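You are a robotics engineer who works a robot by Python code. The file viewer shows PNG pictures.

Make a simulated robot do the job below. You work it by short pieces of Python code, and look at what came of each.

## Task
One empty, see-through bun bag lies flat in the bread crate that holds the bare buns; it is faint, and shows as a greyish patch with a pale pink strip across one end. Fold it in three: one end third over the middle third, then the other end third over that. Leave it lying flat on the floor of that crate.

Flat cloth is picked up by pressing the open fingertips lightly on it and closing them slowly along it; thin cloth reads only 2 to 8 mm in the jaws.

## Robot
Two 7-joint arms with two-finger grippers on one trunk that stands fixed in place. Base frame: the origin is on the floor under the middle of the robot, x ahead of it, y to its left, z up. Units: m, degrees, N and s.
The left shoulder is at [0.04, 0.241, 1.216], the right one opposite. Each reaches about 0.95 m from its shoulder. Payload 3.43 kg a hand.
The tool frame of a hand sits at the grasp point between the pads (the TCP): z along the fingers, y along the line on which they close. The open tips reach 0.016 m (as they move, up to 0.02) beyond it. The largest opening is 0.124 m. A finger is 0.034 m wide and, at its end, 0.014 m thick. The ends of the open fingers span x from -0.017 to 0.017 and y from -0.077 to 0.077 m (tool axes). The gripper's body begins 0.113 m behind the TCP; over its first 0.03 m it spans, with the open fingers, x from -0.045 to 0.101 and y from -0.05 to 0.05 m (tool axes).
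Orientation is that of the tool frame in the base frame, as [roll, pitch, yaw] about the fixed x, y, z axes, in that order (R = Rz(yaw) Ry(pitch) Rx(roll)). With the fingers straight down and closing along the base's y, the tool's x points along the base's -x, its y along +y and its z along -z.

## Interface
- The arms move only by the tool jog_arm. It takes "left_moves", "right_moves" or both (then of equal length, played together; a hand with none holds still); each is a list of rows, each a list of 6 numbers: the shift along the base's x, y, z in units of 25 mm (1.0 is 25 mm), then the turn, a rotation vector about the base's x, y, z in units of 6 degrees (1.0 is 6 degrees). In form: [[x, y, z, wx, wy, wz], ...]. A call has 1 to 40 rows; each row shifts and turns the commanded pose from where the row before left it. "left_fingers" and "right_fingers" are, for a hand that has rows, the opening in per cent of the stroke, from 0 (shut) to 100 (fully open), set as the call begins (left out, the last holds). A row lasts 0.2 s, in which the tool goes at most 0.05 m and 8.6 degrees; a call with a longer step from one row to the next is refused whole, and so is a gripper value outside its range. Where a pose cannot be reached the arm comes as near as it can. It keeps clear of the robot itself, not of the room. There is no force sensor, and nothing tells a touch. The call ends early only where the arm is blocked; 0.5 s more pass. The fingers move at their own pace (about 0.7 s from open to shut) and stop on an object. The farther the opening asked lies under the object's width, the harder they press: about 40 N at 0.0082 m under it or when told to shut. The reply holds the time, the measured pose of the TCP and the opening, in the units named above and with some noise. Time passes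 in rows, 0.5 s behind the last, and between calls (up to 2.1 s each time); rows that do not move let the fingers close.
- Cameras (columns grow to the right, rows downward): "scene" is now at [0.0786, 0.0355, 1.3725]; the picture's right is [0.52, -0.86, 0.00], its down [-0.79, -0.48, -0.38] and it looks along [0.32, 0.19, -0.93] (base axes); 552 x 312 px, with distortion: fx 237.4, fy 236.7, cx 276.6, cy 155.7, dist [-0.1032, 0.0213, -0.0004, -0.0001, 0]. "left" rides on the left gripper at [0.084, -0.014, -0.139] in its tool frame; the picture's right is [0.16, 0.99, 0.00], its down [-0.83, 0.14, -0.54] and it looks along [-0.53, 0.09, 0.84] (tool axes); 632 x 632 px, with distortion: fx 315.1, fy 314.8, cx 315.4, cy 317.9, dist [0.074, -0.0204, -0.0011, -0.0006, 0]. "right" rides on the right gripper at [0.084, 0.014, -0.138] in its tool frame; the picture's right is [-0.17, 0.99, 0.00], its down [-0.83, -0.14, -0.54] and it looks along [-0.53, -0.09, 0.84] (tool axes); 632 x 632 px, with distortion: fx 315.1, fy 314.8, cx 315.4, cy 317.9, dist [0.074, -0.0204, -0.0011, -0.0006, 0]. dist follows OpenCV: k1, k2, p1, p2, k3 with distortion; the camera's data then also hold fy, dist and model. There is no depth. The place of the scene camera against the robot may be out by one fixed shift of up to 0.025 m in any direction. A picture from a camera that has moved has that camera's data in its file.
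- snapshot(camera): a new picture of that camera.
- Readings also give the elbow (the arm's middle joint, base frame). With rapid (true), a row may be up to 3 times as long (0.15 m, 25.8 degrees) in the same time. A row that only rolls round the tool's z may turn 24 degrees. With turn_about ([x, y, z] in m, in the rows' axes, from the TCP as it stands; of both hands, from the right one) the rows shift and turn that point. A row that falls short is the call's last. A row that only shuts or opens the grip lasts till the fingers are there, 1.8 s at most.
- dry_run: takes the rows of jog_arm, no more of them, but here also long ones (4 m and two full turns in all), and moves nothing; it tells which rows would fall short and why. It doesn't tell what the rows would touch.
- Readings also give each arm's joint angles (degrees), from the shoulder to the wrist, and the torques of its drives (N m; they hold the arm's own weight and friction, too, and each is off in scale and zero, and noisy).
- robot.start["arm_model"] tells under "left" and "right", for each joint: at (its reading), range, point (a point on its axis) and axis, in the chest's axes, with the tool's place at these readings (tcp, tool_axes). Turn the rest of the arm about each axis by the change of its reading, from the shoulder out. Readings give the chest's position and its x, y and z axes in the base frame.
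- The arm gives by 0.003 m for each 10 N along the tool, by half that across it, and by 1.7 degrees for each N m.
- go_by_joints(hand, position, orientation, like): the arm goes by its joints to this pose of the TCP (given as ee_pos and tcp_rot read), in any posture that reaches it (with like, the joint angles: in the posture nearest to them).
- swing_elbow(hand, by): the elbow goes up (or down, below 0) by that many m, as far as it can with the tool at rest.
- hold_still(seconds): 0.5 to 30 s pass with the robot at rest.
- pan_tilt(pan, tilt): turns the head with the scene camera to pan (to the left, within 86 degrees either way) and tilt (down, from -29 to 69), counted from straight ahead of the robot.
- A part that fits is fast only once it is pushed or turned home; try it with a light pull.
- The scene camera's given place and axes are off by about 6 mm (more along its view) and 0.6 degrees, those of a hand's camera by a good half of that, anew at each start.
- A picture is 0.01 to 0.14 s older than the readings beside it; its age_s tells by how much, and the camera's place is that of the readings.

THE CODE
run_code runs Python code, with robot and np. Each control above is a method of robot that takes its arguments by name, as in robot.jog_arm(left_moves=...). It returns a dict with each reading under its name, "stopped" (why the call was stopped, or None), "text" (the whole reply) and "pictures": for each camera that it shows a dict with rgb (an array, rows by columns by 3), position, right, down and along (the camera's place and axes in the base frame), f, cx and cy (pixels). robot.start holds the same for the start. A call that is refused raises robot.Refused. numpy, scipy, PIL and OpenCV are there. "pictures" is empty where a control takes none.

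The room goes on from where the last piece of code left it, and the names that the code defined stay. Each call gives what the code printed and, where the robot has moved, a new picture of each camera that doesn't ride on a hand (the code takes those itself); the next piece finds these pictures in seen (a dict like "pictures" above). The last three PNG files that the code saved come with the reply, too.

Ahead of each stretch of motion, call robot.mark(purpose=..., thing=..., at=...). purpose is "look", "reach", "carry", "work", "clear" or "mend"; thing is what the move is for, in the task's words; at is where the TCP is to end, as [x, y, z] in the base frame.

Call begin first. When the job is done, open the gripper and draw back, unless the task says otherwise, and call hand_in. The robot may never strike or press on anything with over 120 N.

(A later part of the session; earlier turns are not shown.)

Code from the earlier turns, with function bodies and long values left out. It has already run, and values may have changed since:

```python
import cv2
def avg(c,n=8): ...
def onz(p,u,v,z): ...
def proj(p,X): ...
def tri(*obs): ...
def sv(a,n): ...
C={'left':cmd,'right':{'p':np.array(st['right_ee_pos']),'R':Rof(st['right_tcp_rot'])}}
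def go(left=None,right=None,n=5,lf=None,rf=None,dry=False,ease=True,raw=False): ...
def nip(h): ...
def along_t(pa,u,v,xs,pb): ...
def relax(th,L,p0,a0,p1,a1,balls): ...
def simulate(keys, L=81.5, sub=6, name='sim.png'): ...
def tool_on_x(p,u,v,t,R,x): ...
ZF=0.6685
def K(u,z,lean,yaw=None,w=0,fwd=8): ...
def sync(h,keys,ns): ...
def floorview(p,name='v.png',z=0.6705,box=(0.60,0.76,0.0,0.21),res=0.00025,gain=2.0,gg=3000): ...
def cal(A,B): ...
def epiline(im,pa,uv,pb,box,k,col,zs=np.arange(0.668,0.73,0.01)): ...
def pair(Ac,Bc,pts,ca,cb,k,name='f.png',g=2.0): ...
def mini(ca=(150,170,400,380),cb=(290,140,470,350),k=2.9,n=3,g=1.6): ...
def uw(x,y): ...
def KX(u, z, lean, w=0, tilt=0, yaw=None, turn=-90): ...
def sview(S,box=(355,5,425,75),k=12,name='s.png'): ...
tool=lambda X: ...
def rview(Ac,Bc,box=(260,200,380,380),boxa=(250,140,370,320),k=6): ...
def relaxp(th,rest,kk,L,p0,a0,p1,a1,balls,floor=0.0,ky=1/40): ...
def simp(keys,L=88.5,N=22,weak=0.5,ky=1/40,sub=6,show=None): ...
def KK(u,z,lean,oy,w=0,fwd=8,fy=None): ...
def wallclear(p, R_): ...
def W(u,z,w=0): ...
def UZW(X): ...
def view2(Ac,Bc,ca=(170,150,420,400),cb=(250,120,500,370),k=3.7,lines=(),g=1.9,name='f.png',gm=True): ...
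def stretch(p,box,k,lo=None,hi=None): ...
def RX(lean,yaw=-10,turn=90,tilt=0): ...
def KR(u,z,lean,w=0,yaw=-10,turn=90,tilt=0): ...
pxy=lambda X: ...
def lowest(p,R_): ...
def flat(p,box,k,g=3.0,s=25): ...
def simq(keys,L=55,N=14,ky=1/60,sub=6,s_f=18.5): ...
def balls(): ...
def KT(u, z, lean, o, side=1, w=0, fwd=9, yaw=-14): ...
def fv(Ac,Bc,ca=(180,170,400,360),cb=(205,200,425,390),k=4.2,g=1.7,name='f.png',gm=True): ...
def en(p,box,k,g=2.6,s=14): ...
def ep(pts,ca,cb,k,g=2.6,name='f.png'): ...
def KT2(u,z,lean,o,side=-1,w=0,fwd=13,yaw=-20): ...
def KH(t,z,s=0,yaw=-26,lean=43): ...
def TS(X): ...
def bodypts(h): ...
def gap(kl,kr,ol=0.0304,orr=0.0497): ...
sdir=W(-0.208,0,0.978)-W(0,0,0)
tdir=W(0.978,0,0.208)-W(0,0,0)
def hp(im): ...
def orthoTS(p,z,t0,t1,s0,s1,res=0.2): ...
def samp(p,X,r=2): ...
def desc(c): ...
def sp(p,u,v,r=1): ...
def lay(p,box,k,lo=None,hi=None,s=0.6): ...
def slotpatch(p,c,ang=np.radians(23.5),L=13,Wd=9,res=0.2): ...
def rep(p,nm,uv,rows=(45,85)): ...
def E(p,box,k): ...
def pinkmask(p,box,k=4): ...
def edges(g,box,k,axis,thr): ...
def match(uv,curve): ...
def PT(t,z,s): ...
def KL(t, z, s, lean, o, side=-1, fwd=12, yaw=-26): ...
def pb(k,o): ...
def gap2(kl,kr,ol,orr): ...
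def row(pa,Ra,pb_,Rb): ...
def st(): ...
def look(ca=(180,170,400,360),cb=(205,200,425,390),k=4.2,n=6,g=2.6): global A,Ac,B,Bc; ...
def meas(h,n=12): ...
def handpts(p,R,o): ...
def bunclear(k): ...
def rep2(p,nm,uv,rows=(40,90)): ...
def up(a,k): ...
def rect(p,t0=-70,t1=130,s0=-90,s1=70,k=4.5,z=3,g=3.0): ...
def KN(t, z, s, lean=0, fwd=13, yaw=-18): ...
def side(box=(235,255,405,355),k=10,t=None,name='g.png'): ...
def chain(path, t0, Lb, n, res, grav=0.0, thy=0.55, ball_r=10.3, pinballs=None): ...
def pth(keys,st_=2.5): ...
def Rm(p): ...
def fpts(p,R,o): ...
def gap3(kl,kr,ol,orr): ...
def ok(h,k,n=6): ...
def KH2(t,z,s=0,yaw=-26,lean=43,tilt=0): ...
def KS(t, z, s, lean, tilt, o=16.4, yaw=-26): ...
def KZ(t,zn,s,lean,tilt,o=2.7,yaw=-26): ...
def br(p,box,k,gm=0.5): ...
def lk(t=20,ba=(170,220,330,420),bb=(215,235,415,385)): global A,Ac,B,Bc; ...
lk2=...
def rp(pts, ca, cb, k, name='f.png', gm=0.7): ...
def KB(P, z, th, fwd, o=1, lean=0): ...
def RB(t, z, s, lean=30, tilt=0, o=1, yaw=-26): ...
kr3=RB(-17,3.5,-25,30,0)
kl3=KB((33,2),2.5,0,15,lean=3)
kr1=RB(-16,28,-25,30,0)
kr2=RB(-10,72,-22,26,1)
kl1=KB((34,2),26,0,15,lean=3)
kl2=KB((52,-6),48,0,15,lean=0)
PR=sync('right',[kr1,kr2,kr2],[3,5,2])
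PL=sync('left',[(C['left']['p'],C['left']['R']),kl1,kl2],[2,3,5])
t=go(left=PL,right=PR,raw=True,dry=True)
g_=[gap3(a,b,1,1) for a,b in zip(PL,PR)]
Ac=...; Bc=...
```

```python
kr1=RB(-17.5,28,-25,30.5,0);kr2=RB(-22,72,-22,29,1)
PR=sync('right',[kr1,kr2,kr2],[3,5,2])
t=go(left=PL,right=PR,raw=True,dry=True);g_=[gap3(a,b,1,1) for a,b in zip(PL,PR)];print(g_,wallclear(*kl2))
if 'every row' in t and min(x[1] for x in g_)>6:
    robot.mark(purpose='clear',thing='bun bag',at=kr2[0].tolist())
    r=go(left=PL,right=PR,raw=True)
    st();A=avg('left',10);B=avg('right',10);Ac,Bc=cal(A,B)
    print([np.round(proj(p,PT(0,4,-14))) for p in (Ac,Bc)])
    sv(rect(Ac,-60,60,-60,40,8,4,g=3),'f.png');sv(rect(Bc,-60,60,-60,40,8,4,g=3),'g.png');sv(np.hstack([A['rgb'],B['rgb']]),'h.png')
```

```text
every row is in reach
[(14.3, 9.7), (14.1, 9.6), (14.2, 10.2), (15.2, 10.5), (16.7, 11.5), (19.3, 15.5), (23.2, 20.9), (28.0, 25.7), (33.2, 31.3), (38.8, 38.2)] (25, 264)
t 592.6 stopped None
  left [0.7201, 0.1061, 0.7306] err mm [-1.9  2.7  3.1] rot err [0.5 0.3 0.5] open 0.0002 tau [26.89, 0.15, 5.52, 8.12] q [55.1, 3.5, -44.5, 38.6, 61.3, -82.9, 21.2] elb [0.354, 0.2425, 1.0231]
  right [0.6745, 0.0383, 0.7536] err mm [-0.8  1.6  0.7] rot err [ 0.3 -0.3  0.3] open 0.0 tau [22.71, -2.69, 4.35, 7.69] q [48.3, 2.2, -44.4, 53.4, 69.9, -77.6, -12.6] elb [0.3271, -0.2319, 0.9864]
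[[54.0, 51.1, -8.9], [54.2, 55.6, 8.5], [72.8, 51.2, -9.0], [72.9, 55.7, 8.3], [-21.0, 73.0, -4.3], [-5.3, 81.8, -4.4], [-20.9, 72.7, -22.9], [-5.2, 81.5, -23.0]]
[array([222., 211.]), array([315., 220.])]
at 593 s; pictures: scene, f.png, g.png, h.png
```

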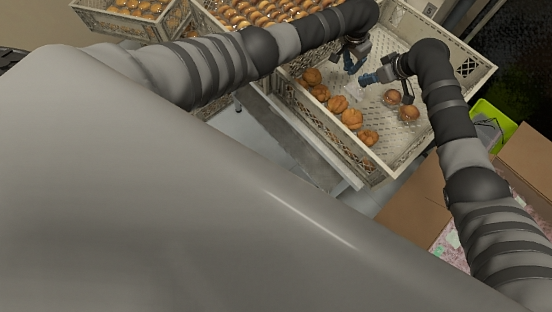

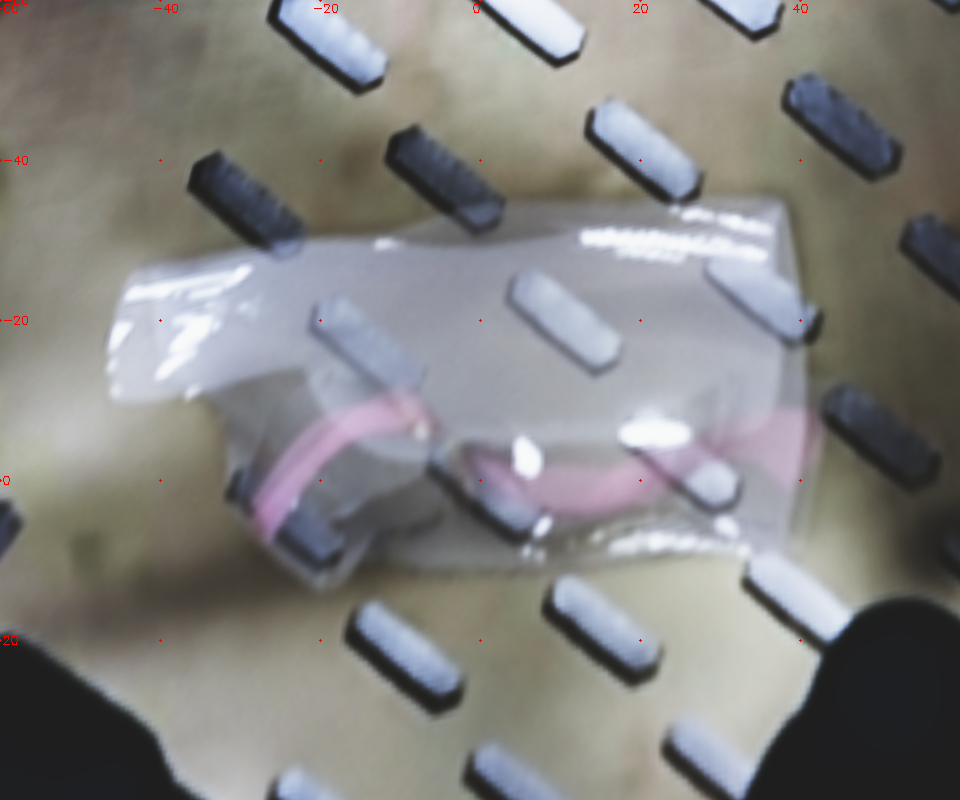

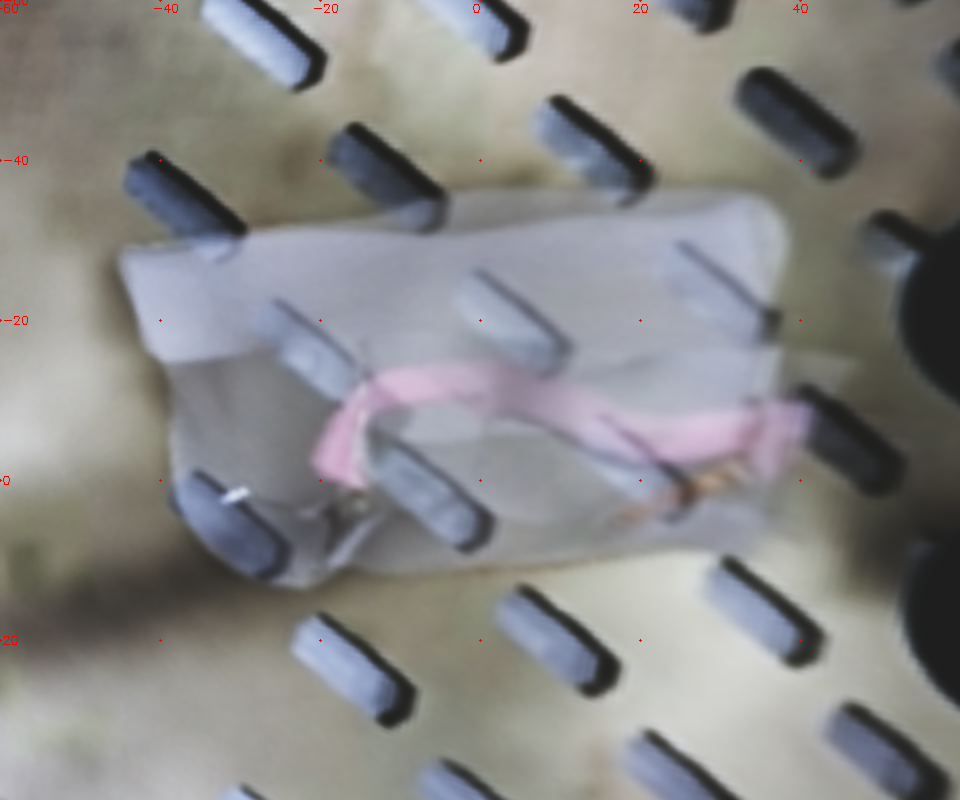

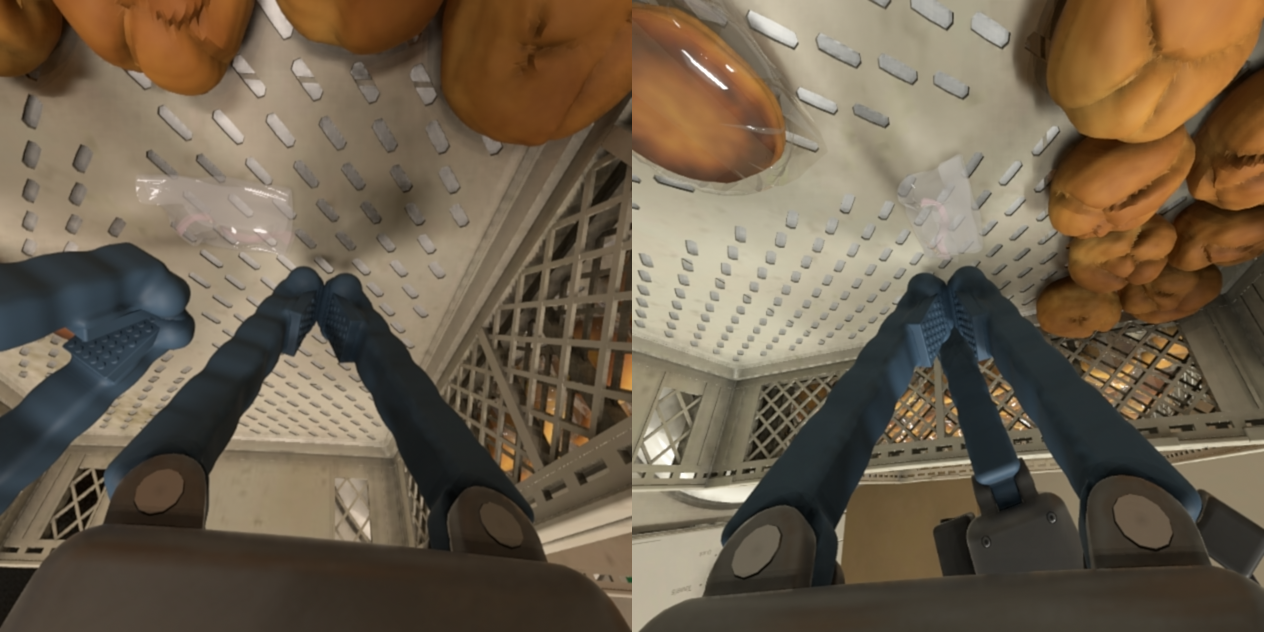

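```python
sv(np.hstack([en(Ac,(130,160,305,275),6,3),np.pad(en(Bc,(255,150,365,265),6,3),((0,0),(0,0),(0,0)))]),'g.png')
def pinkpts(p,box):
    c=cv2.GaussianBlur(p['rgb'].astype(np.float32),(0,0),0.8);x0,y0,x1,y1=box;c=c[y0:y1,x0:x1]
    q=(c[...,0]+c[...,2])/2/(c[...,1]+1);return q
qa=pinkpts(Ac,(0,0,632,632));qb=pinkpts(Bc,(0,0,632,632))
# plane sweep on the pink signal
T,S_=np.meshgrid(np.arange(-35,52,0.5),np.arange(-25,15,0.5))
def samp(p,q,z):
    X=PT(0,z,0)[None,None]+T[...,None]*tdir+S_[...,None]*sdir-np.array(p['position'])
    x=X@np.array(p['right']);y=X@np.array(p['down']);w=X@np.array(p['along']);x/=w;y/=w;r2=x*x+y*y;f=1+0.074*r2-0.0204*r2*r2
    m=cv2.remap(q,(x*f*315.1+p['cx']).astype(np.float32),(y*f*314.8+p['cy']).astype(np.float32),cv2.INTER_LINEAR);return np.clip(m-np.percentile(m,75),0,None)
zs=np.arange(-2,26,1.0);M=np.array([[samp(Ac,qa,z),samp(Bc,qb,z)] for z in zs])
for t0 in range(-28,44,8):
    sl=(slice(None),slice(int((t0+35)*2),int((t0+43)*2)));a=M[:,0][(slice(None),)+sl].reshape(len(zs),-1);b=M[:,1][(slice(None),)+sl].reshape(len(zs),-1)
    c=(a*b).sum(1)/np.sqrt((a*a).sum(1)*(b*b).sum(1)+1e-9);print(t0+4,'z',zs[c.argmax()],round(c.max(),2))
```

```text
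-24 z 9.0 0.67
-16 z 5.0 0.71
-8 z 11.0 0.95
0 z 14.0 0.72
8 z 15.0 0.98
16 z 17.0 0.96
24 z 14.0 0.95
32 z 7.0 0.93
40 z 4.0 0.77
at 593 s; pictures: g.png
```

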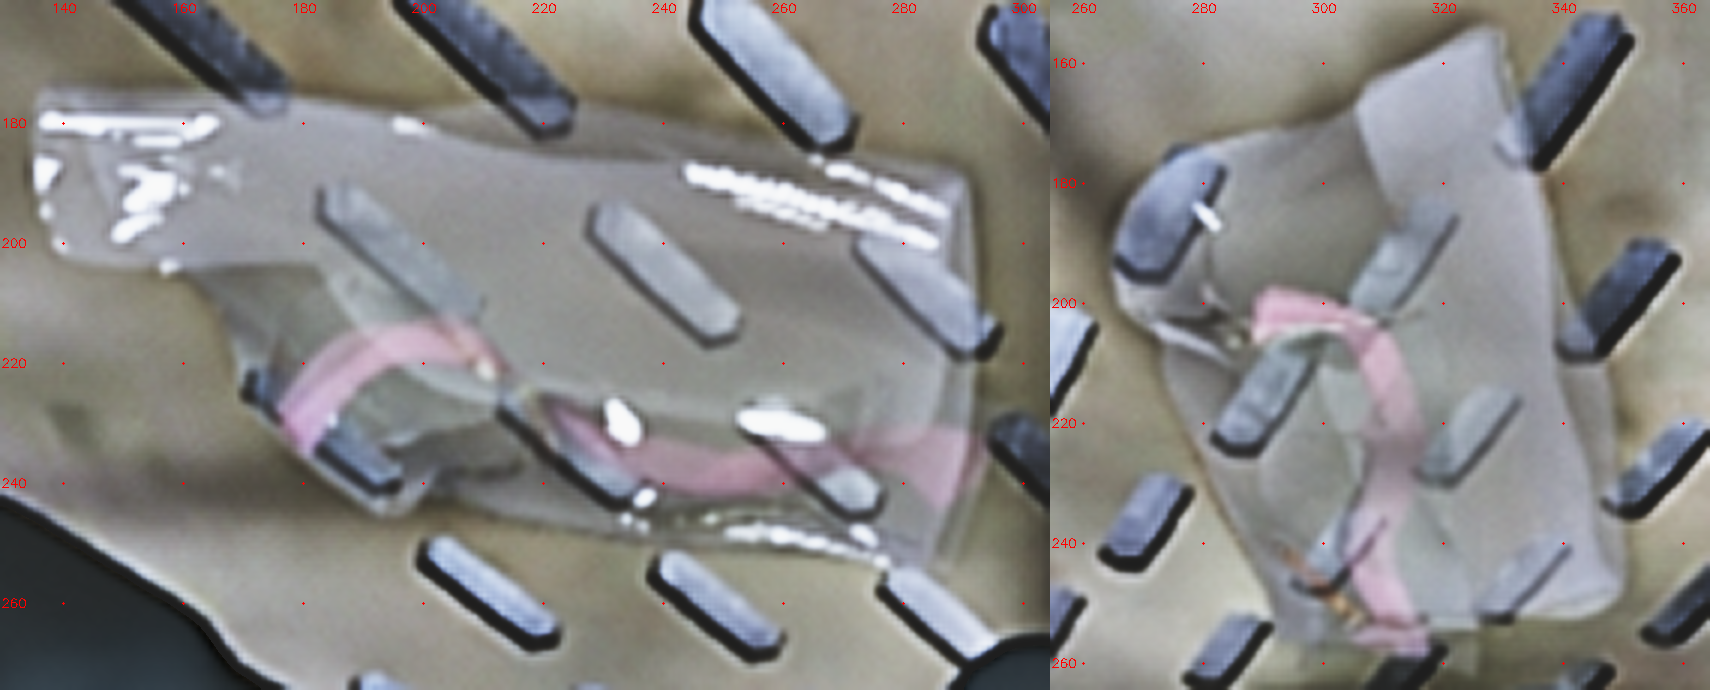

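```python
kr2=RB(-55,108,-15,27,1)
kl1=KB((4,-6),40,0,15,lean=0);kl2=KB((4,-6),18,0,15,lean=0);kl3=KB((4,-6),2.5,0,15,lean=0)
PR=sync('right',[kr2,kr2],[5,8]);PL=sync('left',[kl1,kl2,kl3,kl3],[6,2,4,1])
t=go(left=PL,right=PR,raw=True,dry=True);g_=[gap3(a,b,1,1) for a,b in zip(PL,PR)];print(g_)
if 'every row' in t and min(x[1] for x in g_)>6:
    robot.mark(purpose='work',thing='bun bag: press it flat',at=kl3[0].tolist())
    r=go(left=PL,right=PR,raw=True)
    st();A=avg('left',10);B=avg('right',10);Ac,Bc=cal(A,B)
    sv(rect(Ac,-60,60,-60,40,8,4,g=3),'f.png');sv(rect(Bc,-60,60,-60,40,8,4,g=3),'g.png')
```

```text
every row is in reach
[(34.7, 34.1), (31.9, 31.0), (29.8, 25.1), (27.7, 19.8), (25.1, 15.3), (23.6, 13.0), (23.5, 7.2), (23.5, 1.7), (23.5, 2.0), (23.5, 1.3), (23.5, 1.5), (23.5, 1.7), (23.5, 1.7)]
at 593 s; pictures: scene
```

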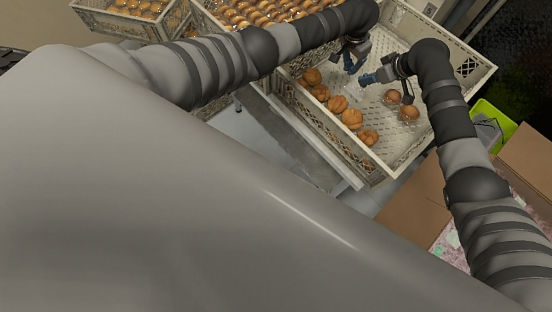

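```python
kr2=RB(-78,88,-12,27,1)
PR=sync('right',[kr2,kr2],[5,8])
t=go(left=PL,right=PR,raw=True,dry=True);g_=[gap3(a,b,1,1) for a,b in zip(PL,PR)];print(g_,bunclear(kr2))
if 'every row' in t and min(x[1] for x in g_)>8:
    robot.mark(purpose='work',thing='bun bag: press it flat',at=kl3[0].tolist())
    r=go(left=PL,right=PR,raw=True)
    st();A=avg('left',10);B=avg('right',10);Ac,Bc=cal(A,B)
    sv(rect(Ac,-60,60,-60,40,8,4,g=3),'f.png');sv(rect(Bc,-60,60,-60,40,8,4,g=3),'g.png')
```

```text
every row is in reach
[(41.2, 39.8), (44.6, 43.1), (47.8, 46.1), (49.4, 47.6), (48.1, 44.8), (46.5, 42.2), (46.5, 36.2), (46.5, 28.4), (46.5, 25.8), (46.5, 23.5), (46.5, 22.0), (46.5, 21.3), (46.5, 21.3)] [148, 125]
t 595.2 stopped None
  left [0.7005, 0.0614, 0.6872] err mm [-0.5  1.1  5.2] rot err [0.5 0.3 0.5] open 0.0002 tau [22.1, -1.19, 3.92, 5.45] q [53.2, -1.6, -46.6, 33.0, 56.6, -75.8, 21.1] elb [0.3459, 0.2072, 1.0143]
  right [0.6601, -0.0162, 0.7704] err mm [0.1 1.4 1.6] rot err [ 0.3 -0.1  0. ] open 0.0 tau [22.36, -1.37, 5.48, 7.27] q [45.6, 9.9, -43.2, 65.1, 74.0, -85.9, -7.4] elb [0.3162, -0.2824, 0.9744]
[[5.3, 7.7, -6.9], [5.4, 12.2, 10.5], [24.1, 7.8, -7.1], [24.2, 12.3, 10.3], [-76.8, 89.9, 6.6], [-60.8, 98.2, 6.6], [-76.7, 89.6, -12.0], [-60.6, 97.9, -12.0]]
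at 595 s; pictures: scene, f.png, g.png
```

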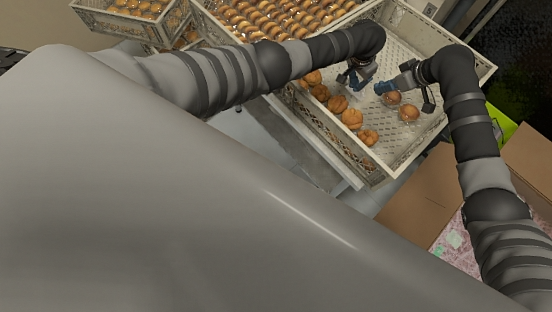

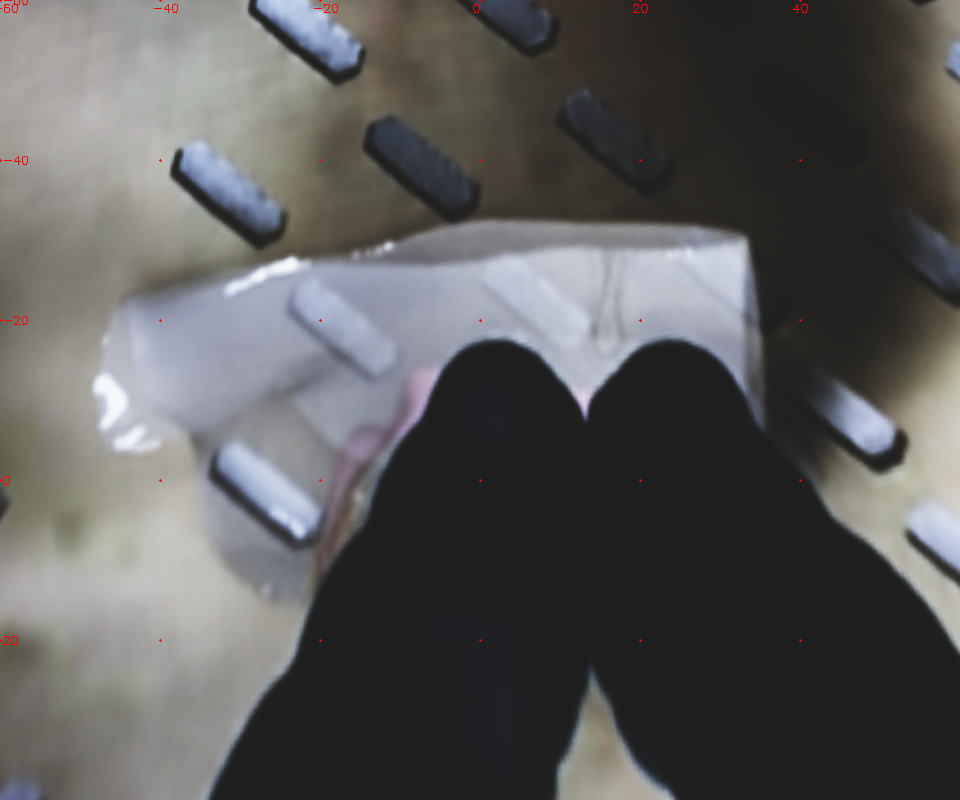

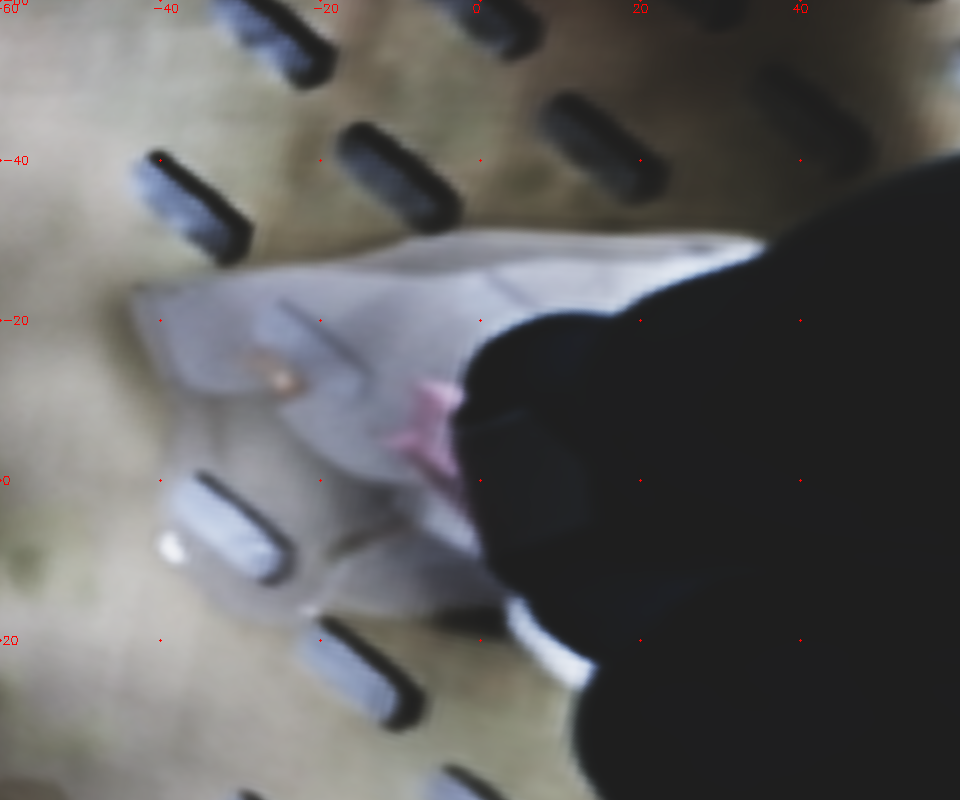

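```python
kl1=KB((5,-6),28,0,15,lean=0);kl2=KB((46,-4),58,0,15,lean=0)
PL=sync('left',[kl1,kl2],[3,5])
t=go(left=PL,raw=True,dry=True)
if 'every row' in t:
    robot.mark(purpose='clear',thing='bun bag',at=kl2[0].tolist())
    r=go(left=PL,raw=True)
    st();A=avg('left',12);B=avg('right',12);Ac,Bc=cal(A,B)
    print([np.round(proj(p,PT(0,4,-14))) for p in (Ac,Bc)])
    sv(rect(Ac,-60,60,-60,40,8,4,g=3),'f.png');sv(rect(Bc,-60,60,-60,40,8,4,g=3),'g.png')
    sv(np.hstack([en(Ac,(145,160,320,275),6,3),en(Bc,(260,190,370,305),6,3)]),'h.png')
```

```text
every row is in reach
t 597.4 stopped None
  left [0.7201, 0.0983, 0.74] err mm [-1.1  1.2  2.5] rot err [0.3 0.5 0.5] open 0.0002 tau [27.85, 0.16, 5.43, 8.08] q [55.1, 3.0, -42.9, 40.0, 60.6, -85.3, 22.6] elb [0.3547, 0.2373, 1.0262]
[[47.0, 60.5, -5.5], [47.1, 65.0, 12.0], [65.7, 60.6, -5.7], [65.9, 65.0, 11.7], [-76.8, 89.6, 6.8], [-60.8, 97.9, 6.8], [-76.6, 89.3, -11.8], [-60.7, 97.6, -11.7]]
[array([237., 200.]), array([337., 256.])]
at 597 s; pictures: scene, f.png, g.png, h.png
```

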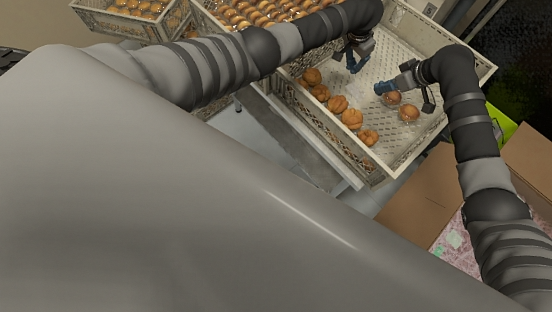

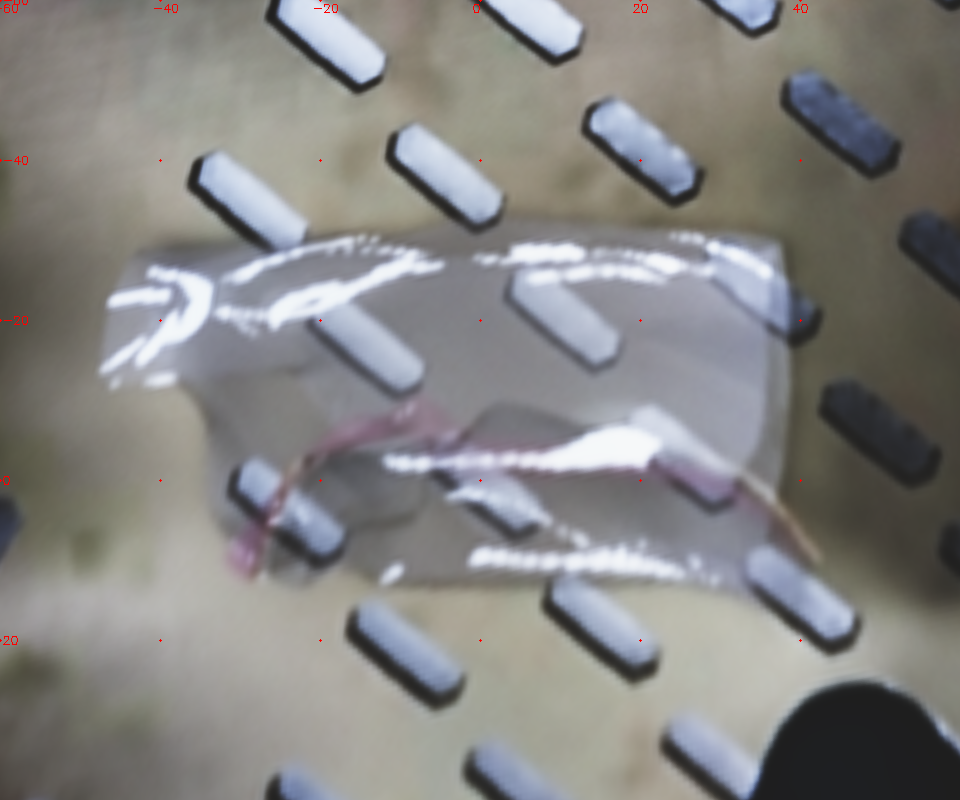

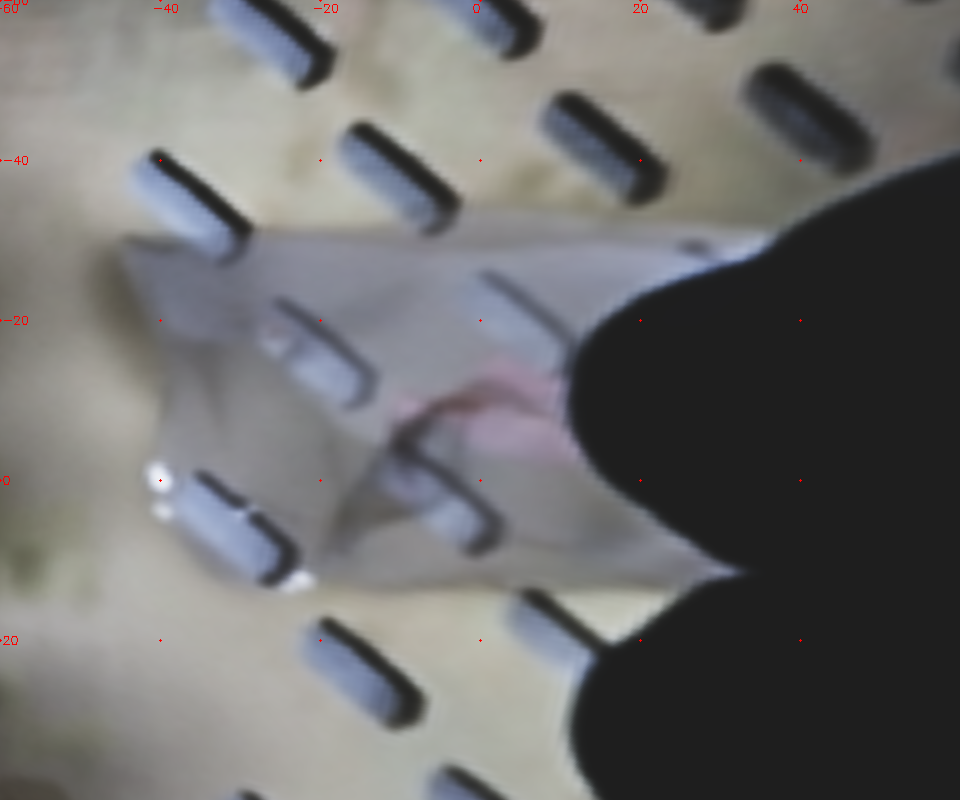

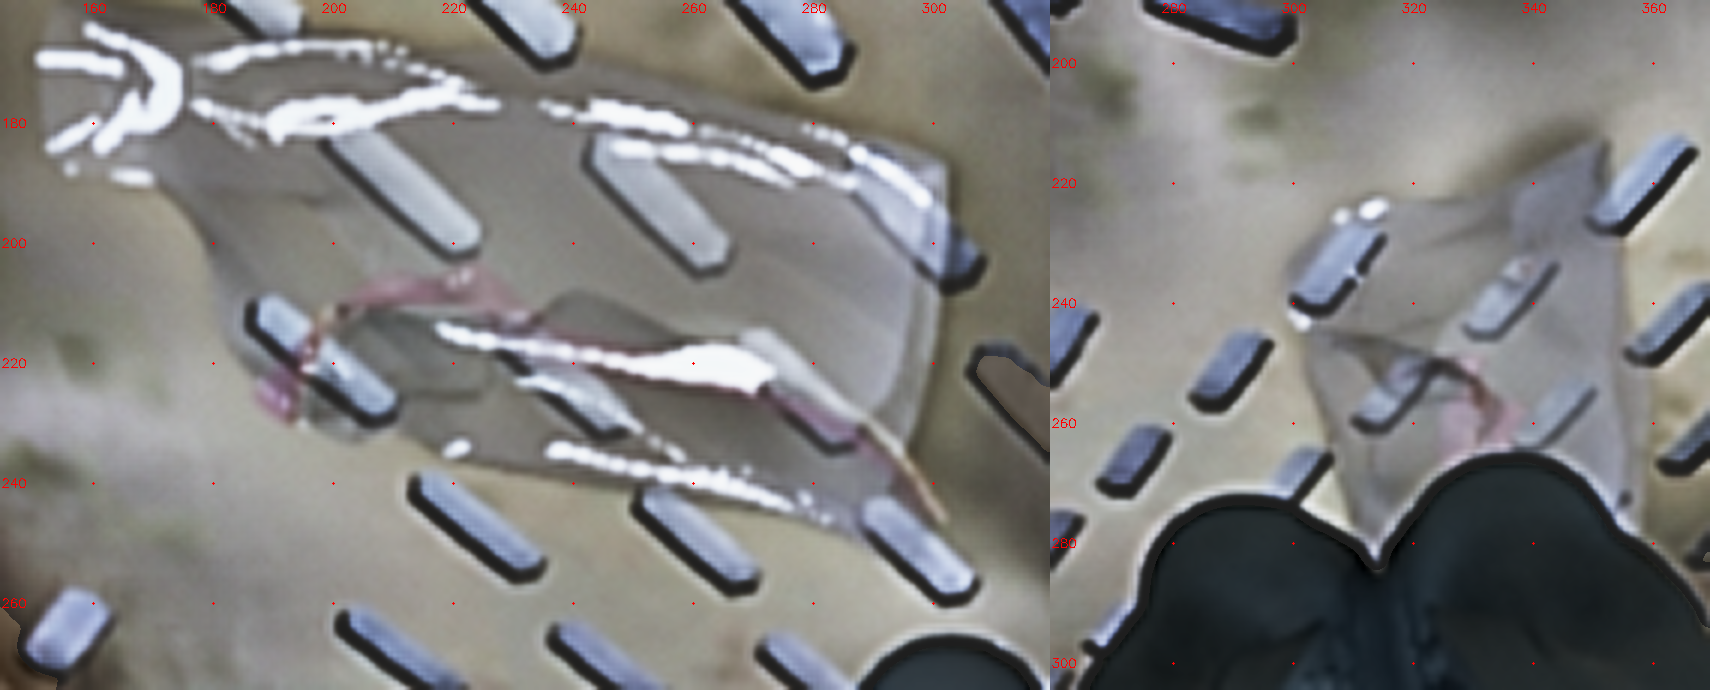

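```python
robot.mark(purpose='look',thing='bun bag',at=C['right']['p'].tolist())
r=go(rf=45/1.24,n=1)
A=avg('left',12);B=avg('right',12);Ac,Bc=cal(A,B)
sv(rect(Bc,-60,70,-60,40,8,4,g=3),'g.png')
sv(np.hstack([en(Ac,(145,150,320,265),6,3),en(Bc,(275,200,385,315),6,3)]),'h.png')
def sweep():
    global qa,qb
    qa=pinkpts(Ac,(0,0,632,632));qb=pinkpts(Bc,(0,0,632,632))
    zs=np.arange(-2,32,1.0);M=np.array([[samp(Ac,qa,z),samp(Bc,qb,z)] for z in zs]);o=[]
    for t0 in range(-32,44,8):
        sl=(slice(None),slice(None),slice(int((t0+35)*2),int((t0+43)*2)));a=M[:,0][sl].reshape(len(zs),-1);b=M[:,1][sl].reshape(len(zs),-1)
        c=(a*b).sum(1)/np.sqrt((a*a).sum(1)*(b*b).sum(1)+1e-9);o.append((t0+4,zs[c.argmax()],round(float(c.max()),2)))
    print(o)
sweep()
```

```text
t 598.4 stopped None
  right [0.6603, -0.0163, 0.7701] err mm [0.3 1.3 1.3] rot err [ 0.3 -0.1  0. ] open 0.0448 tau [22.25, -1.39, 5.51, 7.13] q [45.6, 9.9, -43.2, 65.1, 74.0, -85.9, -7.4] elb [0.3162, -0.2824, 0.9744]
[(-28, np.float64(4.0), 0.41), (-20, np.float64(27.0), 0.65), (-12, np.float64(8.0), 0.85), (-4, np.float64(12.0), 0.86), (4, np.float64(13.0), 0.96), (12, np.float64(11.0), 0.86), (20, np.float64(10.0), 0.91), (28, np.float64(11.0), 0.94), (36, np.float64(13.0), 0.45), (44, np.float64(-2.0), 0.0)]
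at 598 s; pictures: scene, g.png, h.png
```

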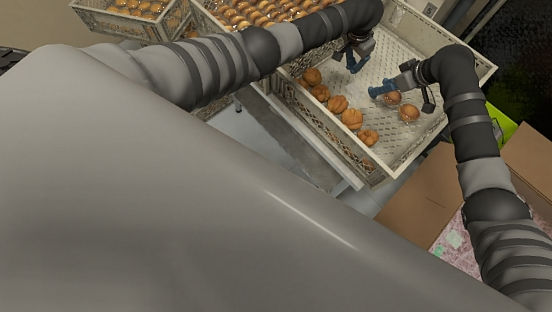

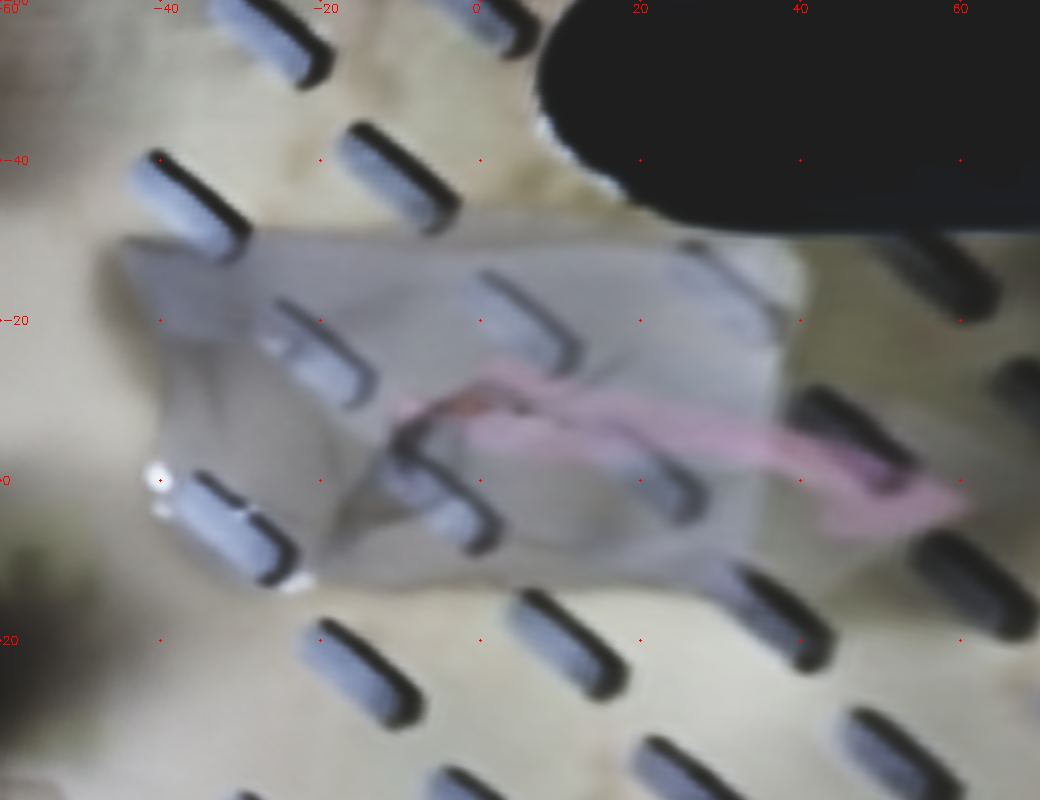

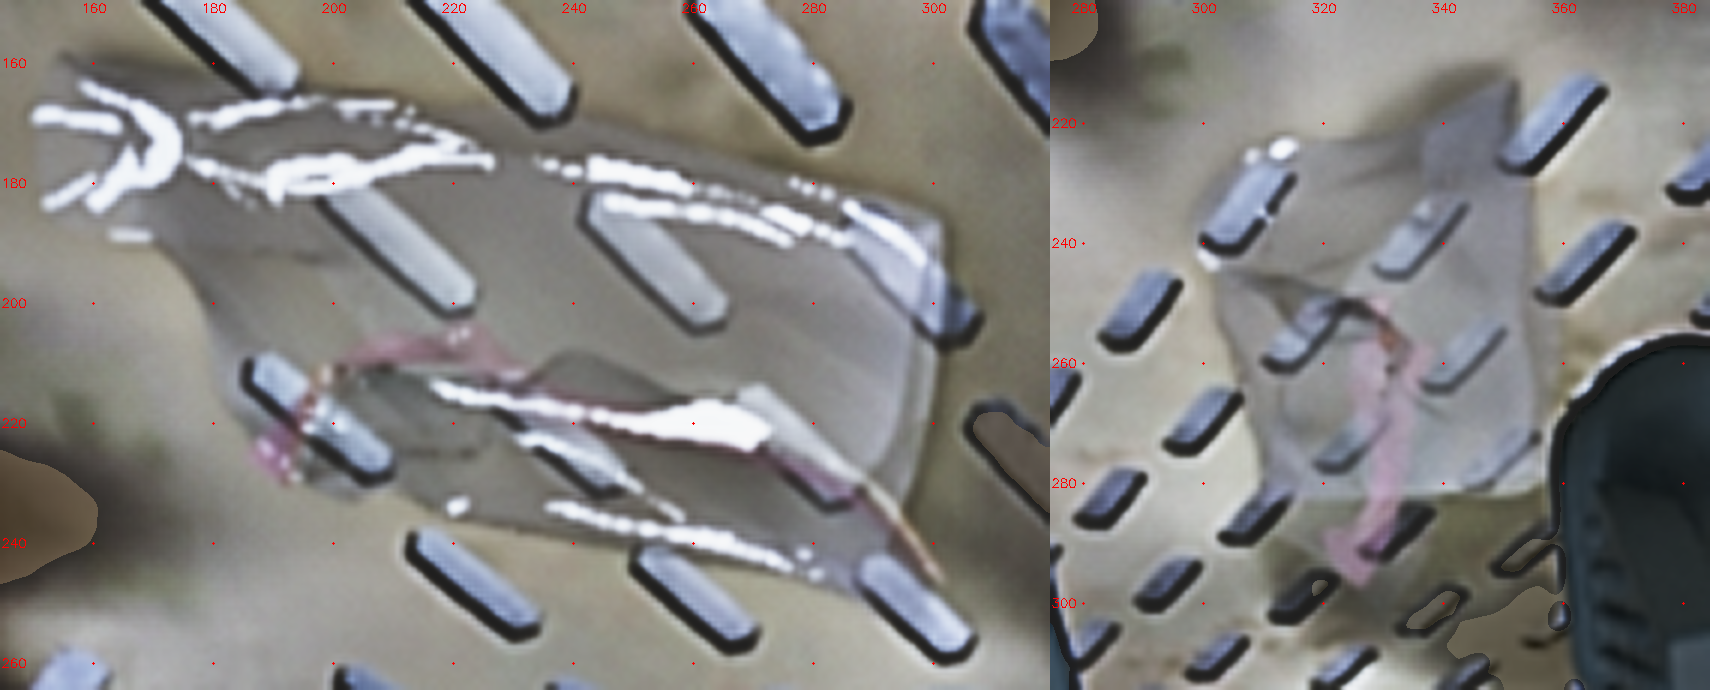

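```python
ep([(191,226),(198,212),(222,206),(204,232),(301,246),(270,222),(240,208)],(170,185,315,265),(290,230,360,310),8,3,'f.png')
for uv in [(191,226),(198,212),(222,206),(204,232),(301,246),(240,208)]:
    print(uv,[(TS(onz(Ac,*uv,ZF+z/1000)).tolist(),np.round(proj(Bc,onz(Ac,*uv,ZF+z/1000))).tolist()) for z in (10,18,26)])
sv(br(Bc,(295,235,350,310),14,1.0),'g.png');sv(br(Ac,(175,195,255,245),14,1.0),'h.png')
```

```text
(191, 226) [([-26.9, 10.0, 5.4], [309.0, 244.0]), ([-23.7, 18.0, -0.1], [317.0, 253.0]), ([-20.7, 26.0, -5.5], [326.0, 262.0])]
(198, 212) [([-21.4, 10.0, -5.2], [324.0, 246.0]), ([-18.6, 18.0, -10.1], [331.0, 255.0]), ([-15.8, 26.0, -15.1], [338.0, 264.0])]
(222, 206) [([-7.1, 10.0, -12.0], [334.0, 257.0]), ([-5.0, 18.0, -16.6], [341.0, 265.0]), ([-2.8, 26.0, -21.4], [347.0, 273.0])]
(204, 232) [([-19.4, 10.0, 8.1], [308.0, 250.0]), ([-16.6, 18.0, 2.5], [316.0, 259.0]), ([-13.9, 26.0, -3.1], [324.0, 268.0])]
(301, 246) [([41.9, 10.0, 5.9], [321.0, 292.0]), ([41.8, 18.0, 0.4], [327.0, 298.0]), ([41.7, 26.0, -5.1], [334.0, 304.0])]
(240, 208) [([3.3, 10.0, -12.9], [336.0, 264.0]), ([5.0, 18.0, -17.5], [343.0, 272.0]), ([6.6, 26.0, -22.2], [349.0, 280.0])]
at 598 s; pictures: f.png, g.png, h.png
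```

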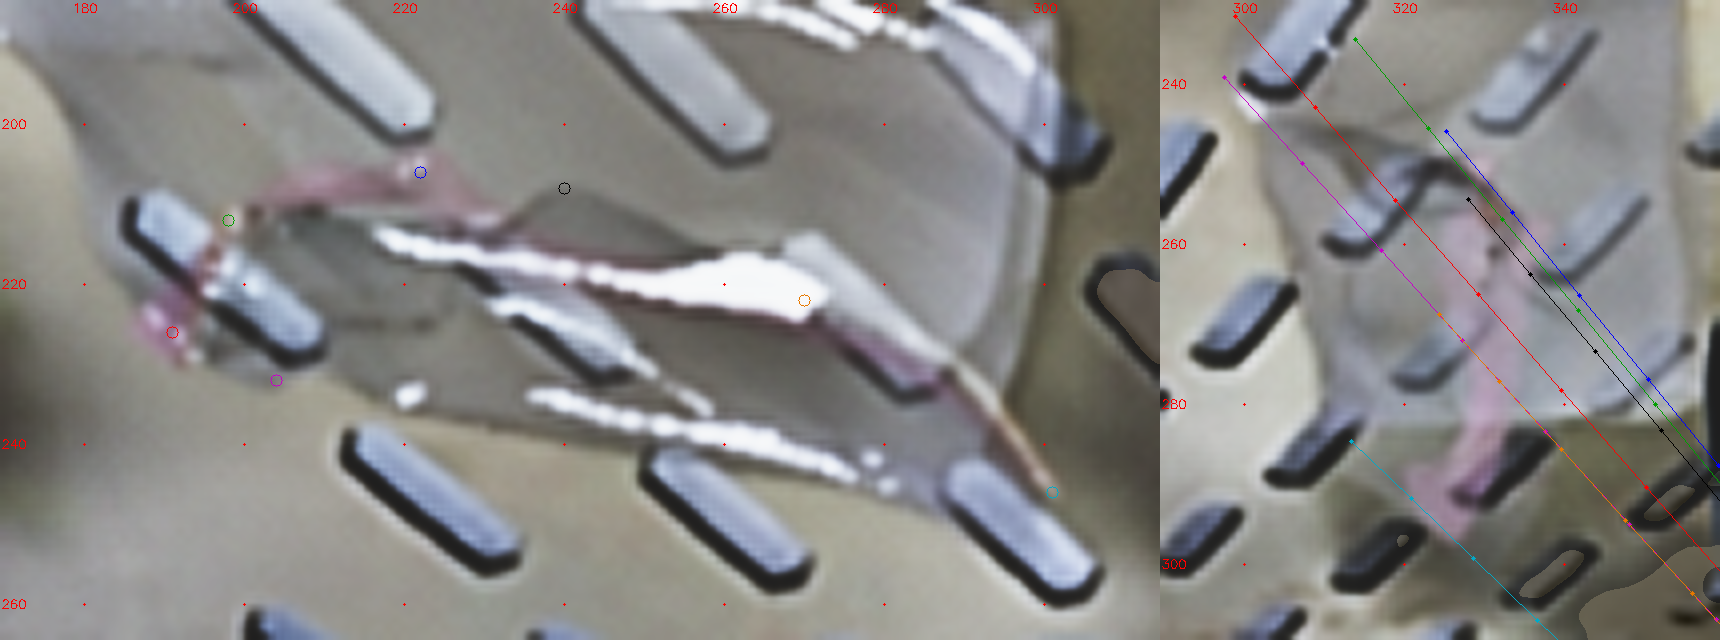

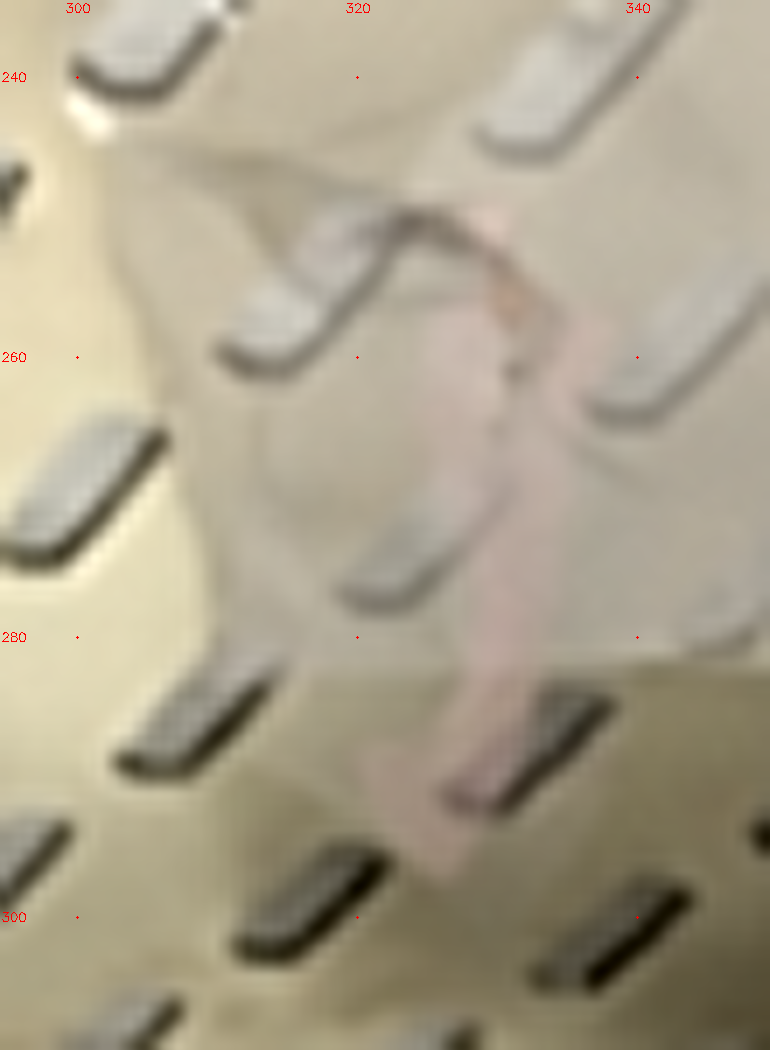

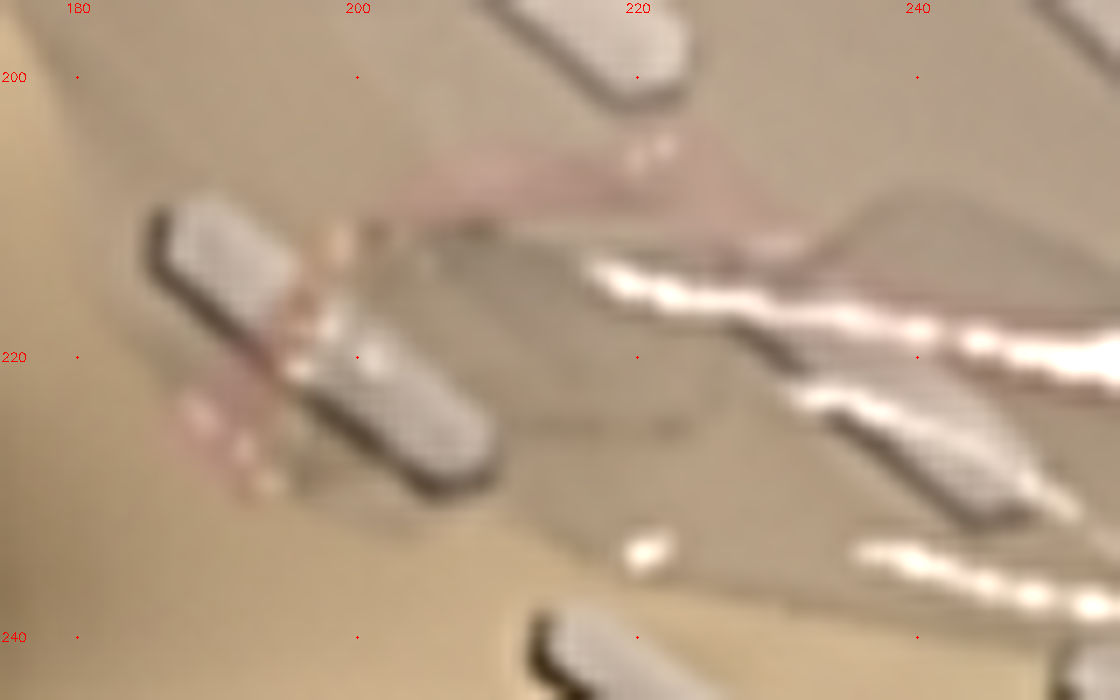

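```python
kl=(C['left']['p'],C['left']['R'])
ks=[RB(-16,42,-19,30,0),RB(-16,20,-19.5,30,0),RB(-20,4.5,-20.5,30,0),RB(-20,4.5,-20.5,30,0),RB(-20,38,-20,30,0),
    RB(4,38,-8,31,1,yaw=-30),RB(5,22,-10,31,1,yaw=-30),RB(5,11,-16,31,1,yaw=-30),RB(5,4.5,-16.5,31,1,yaw=-30),RB(5,4.5,-16.5,31,1,yaw=-30)]
PR=sync('right',ks,[5,2,4,1,3,3,2,3,2,1])
kl2=KB((56,-6),50,0,15,lean=0)
PL=sync('left',[kl2,kl2],[5,21])
t=go(left=PL,right=PR,raw=True,dry=True);g_=[gap3(a,b,1,1) for a,b in zip(PL,PR)];print(min(g_,key=lambda x:x[1]),wallclear(*kl2))
if 'every row' in t and min(x[1] for x in g_)>6:
    robot.mark(purpose='work',thing='bun bag: press it flat',at=ks[-1][0].tolist())
    r=go(left=PL,right=PR,raw=True,rf=1/1.24)
    st();A=avg('left',10);B=avg('right',10);Ac,Bc=cal(A,B)
    sv(rect(Ac,-60,60,-60,40,8,4,g=3),'f.png');sv(en(Bc,(235,190,415,340),6,3),'g.png')
```

```text
every row is in reach
(17.9, 16.4) (21, 269)
t 603.8 stopped None
  left [0.723, 0.1078, 0.7332] err mm [-0.8  0.8  3.7] rot err [0.4 0.5 0.6] open 0.0002 tau [27.49, -0.05, 5.13, 7.92] q [55.3, 3.1, -42.8, 37.9, 60.3, -83.4, 20.4] elb [0.3553, 0.2383, 1.0267]
  right [0.6925, 0.057, 0.6889] err mm [ 0.7 -0.5  3.4] rot err [ 0.2 -0.2  0.1] open 0.0 tau [19.75, -3.04, 1.69, 5.73] q [51.2, -6.9, -42.7, 28.6, 65.9, -58.8, -27.8] elb [0.3384, -0.1791, 1.0065]
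[[56.8, 53.7, -7.1], [56.9, 58.2, 10.4], [75.5, 53.8, -7.3], [75.7, 58.3, 10.2], [3.5, 8.2, 3.4], [18.7, 17.5, 4.5], [4.9, 7.9, -15.1], [20.2, 17.2, -14.1]]
at 604 s; pictures: scene, f.png, g.png
```

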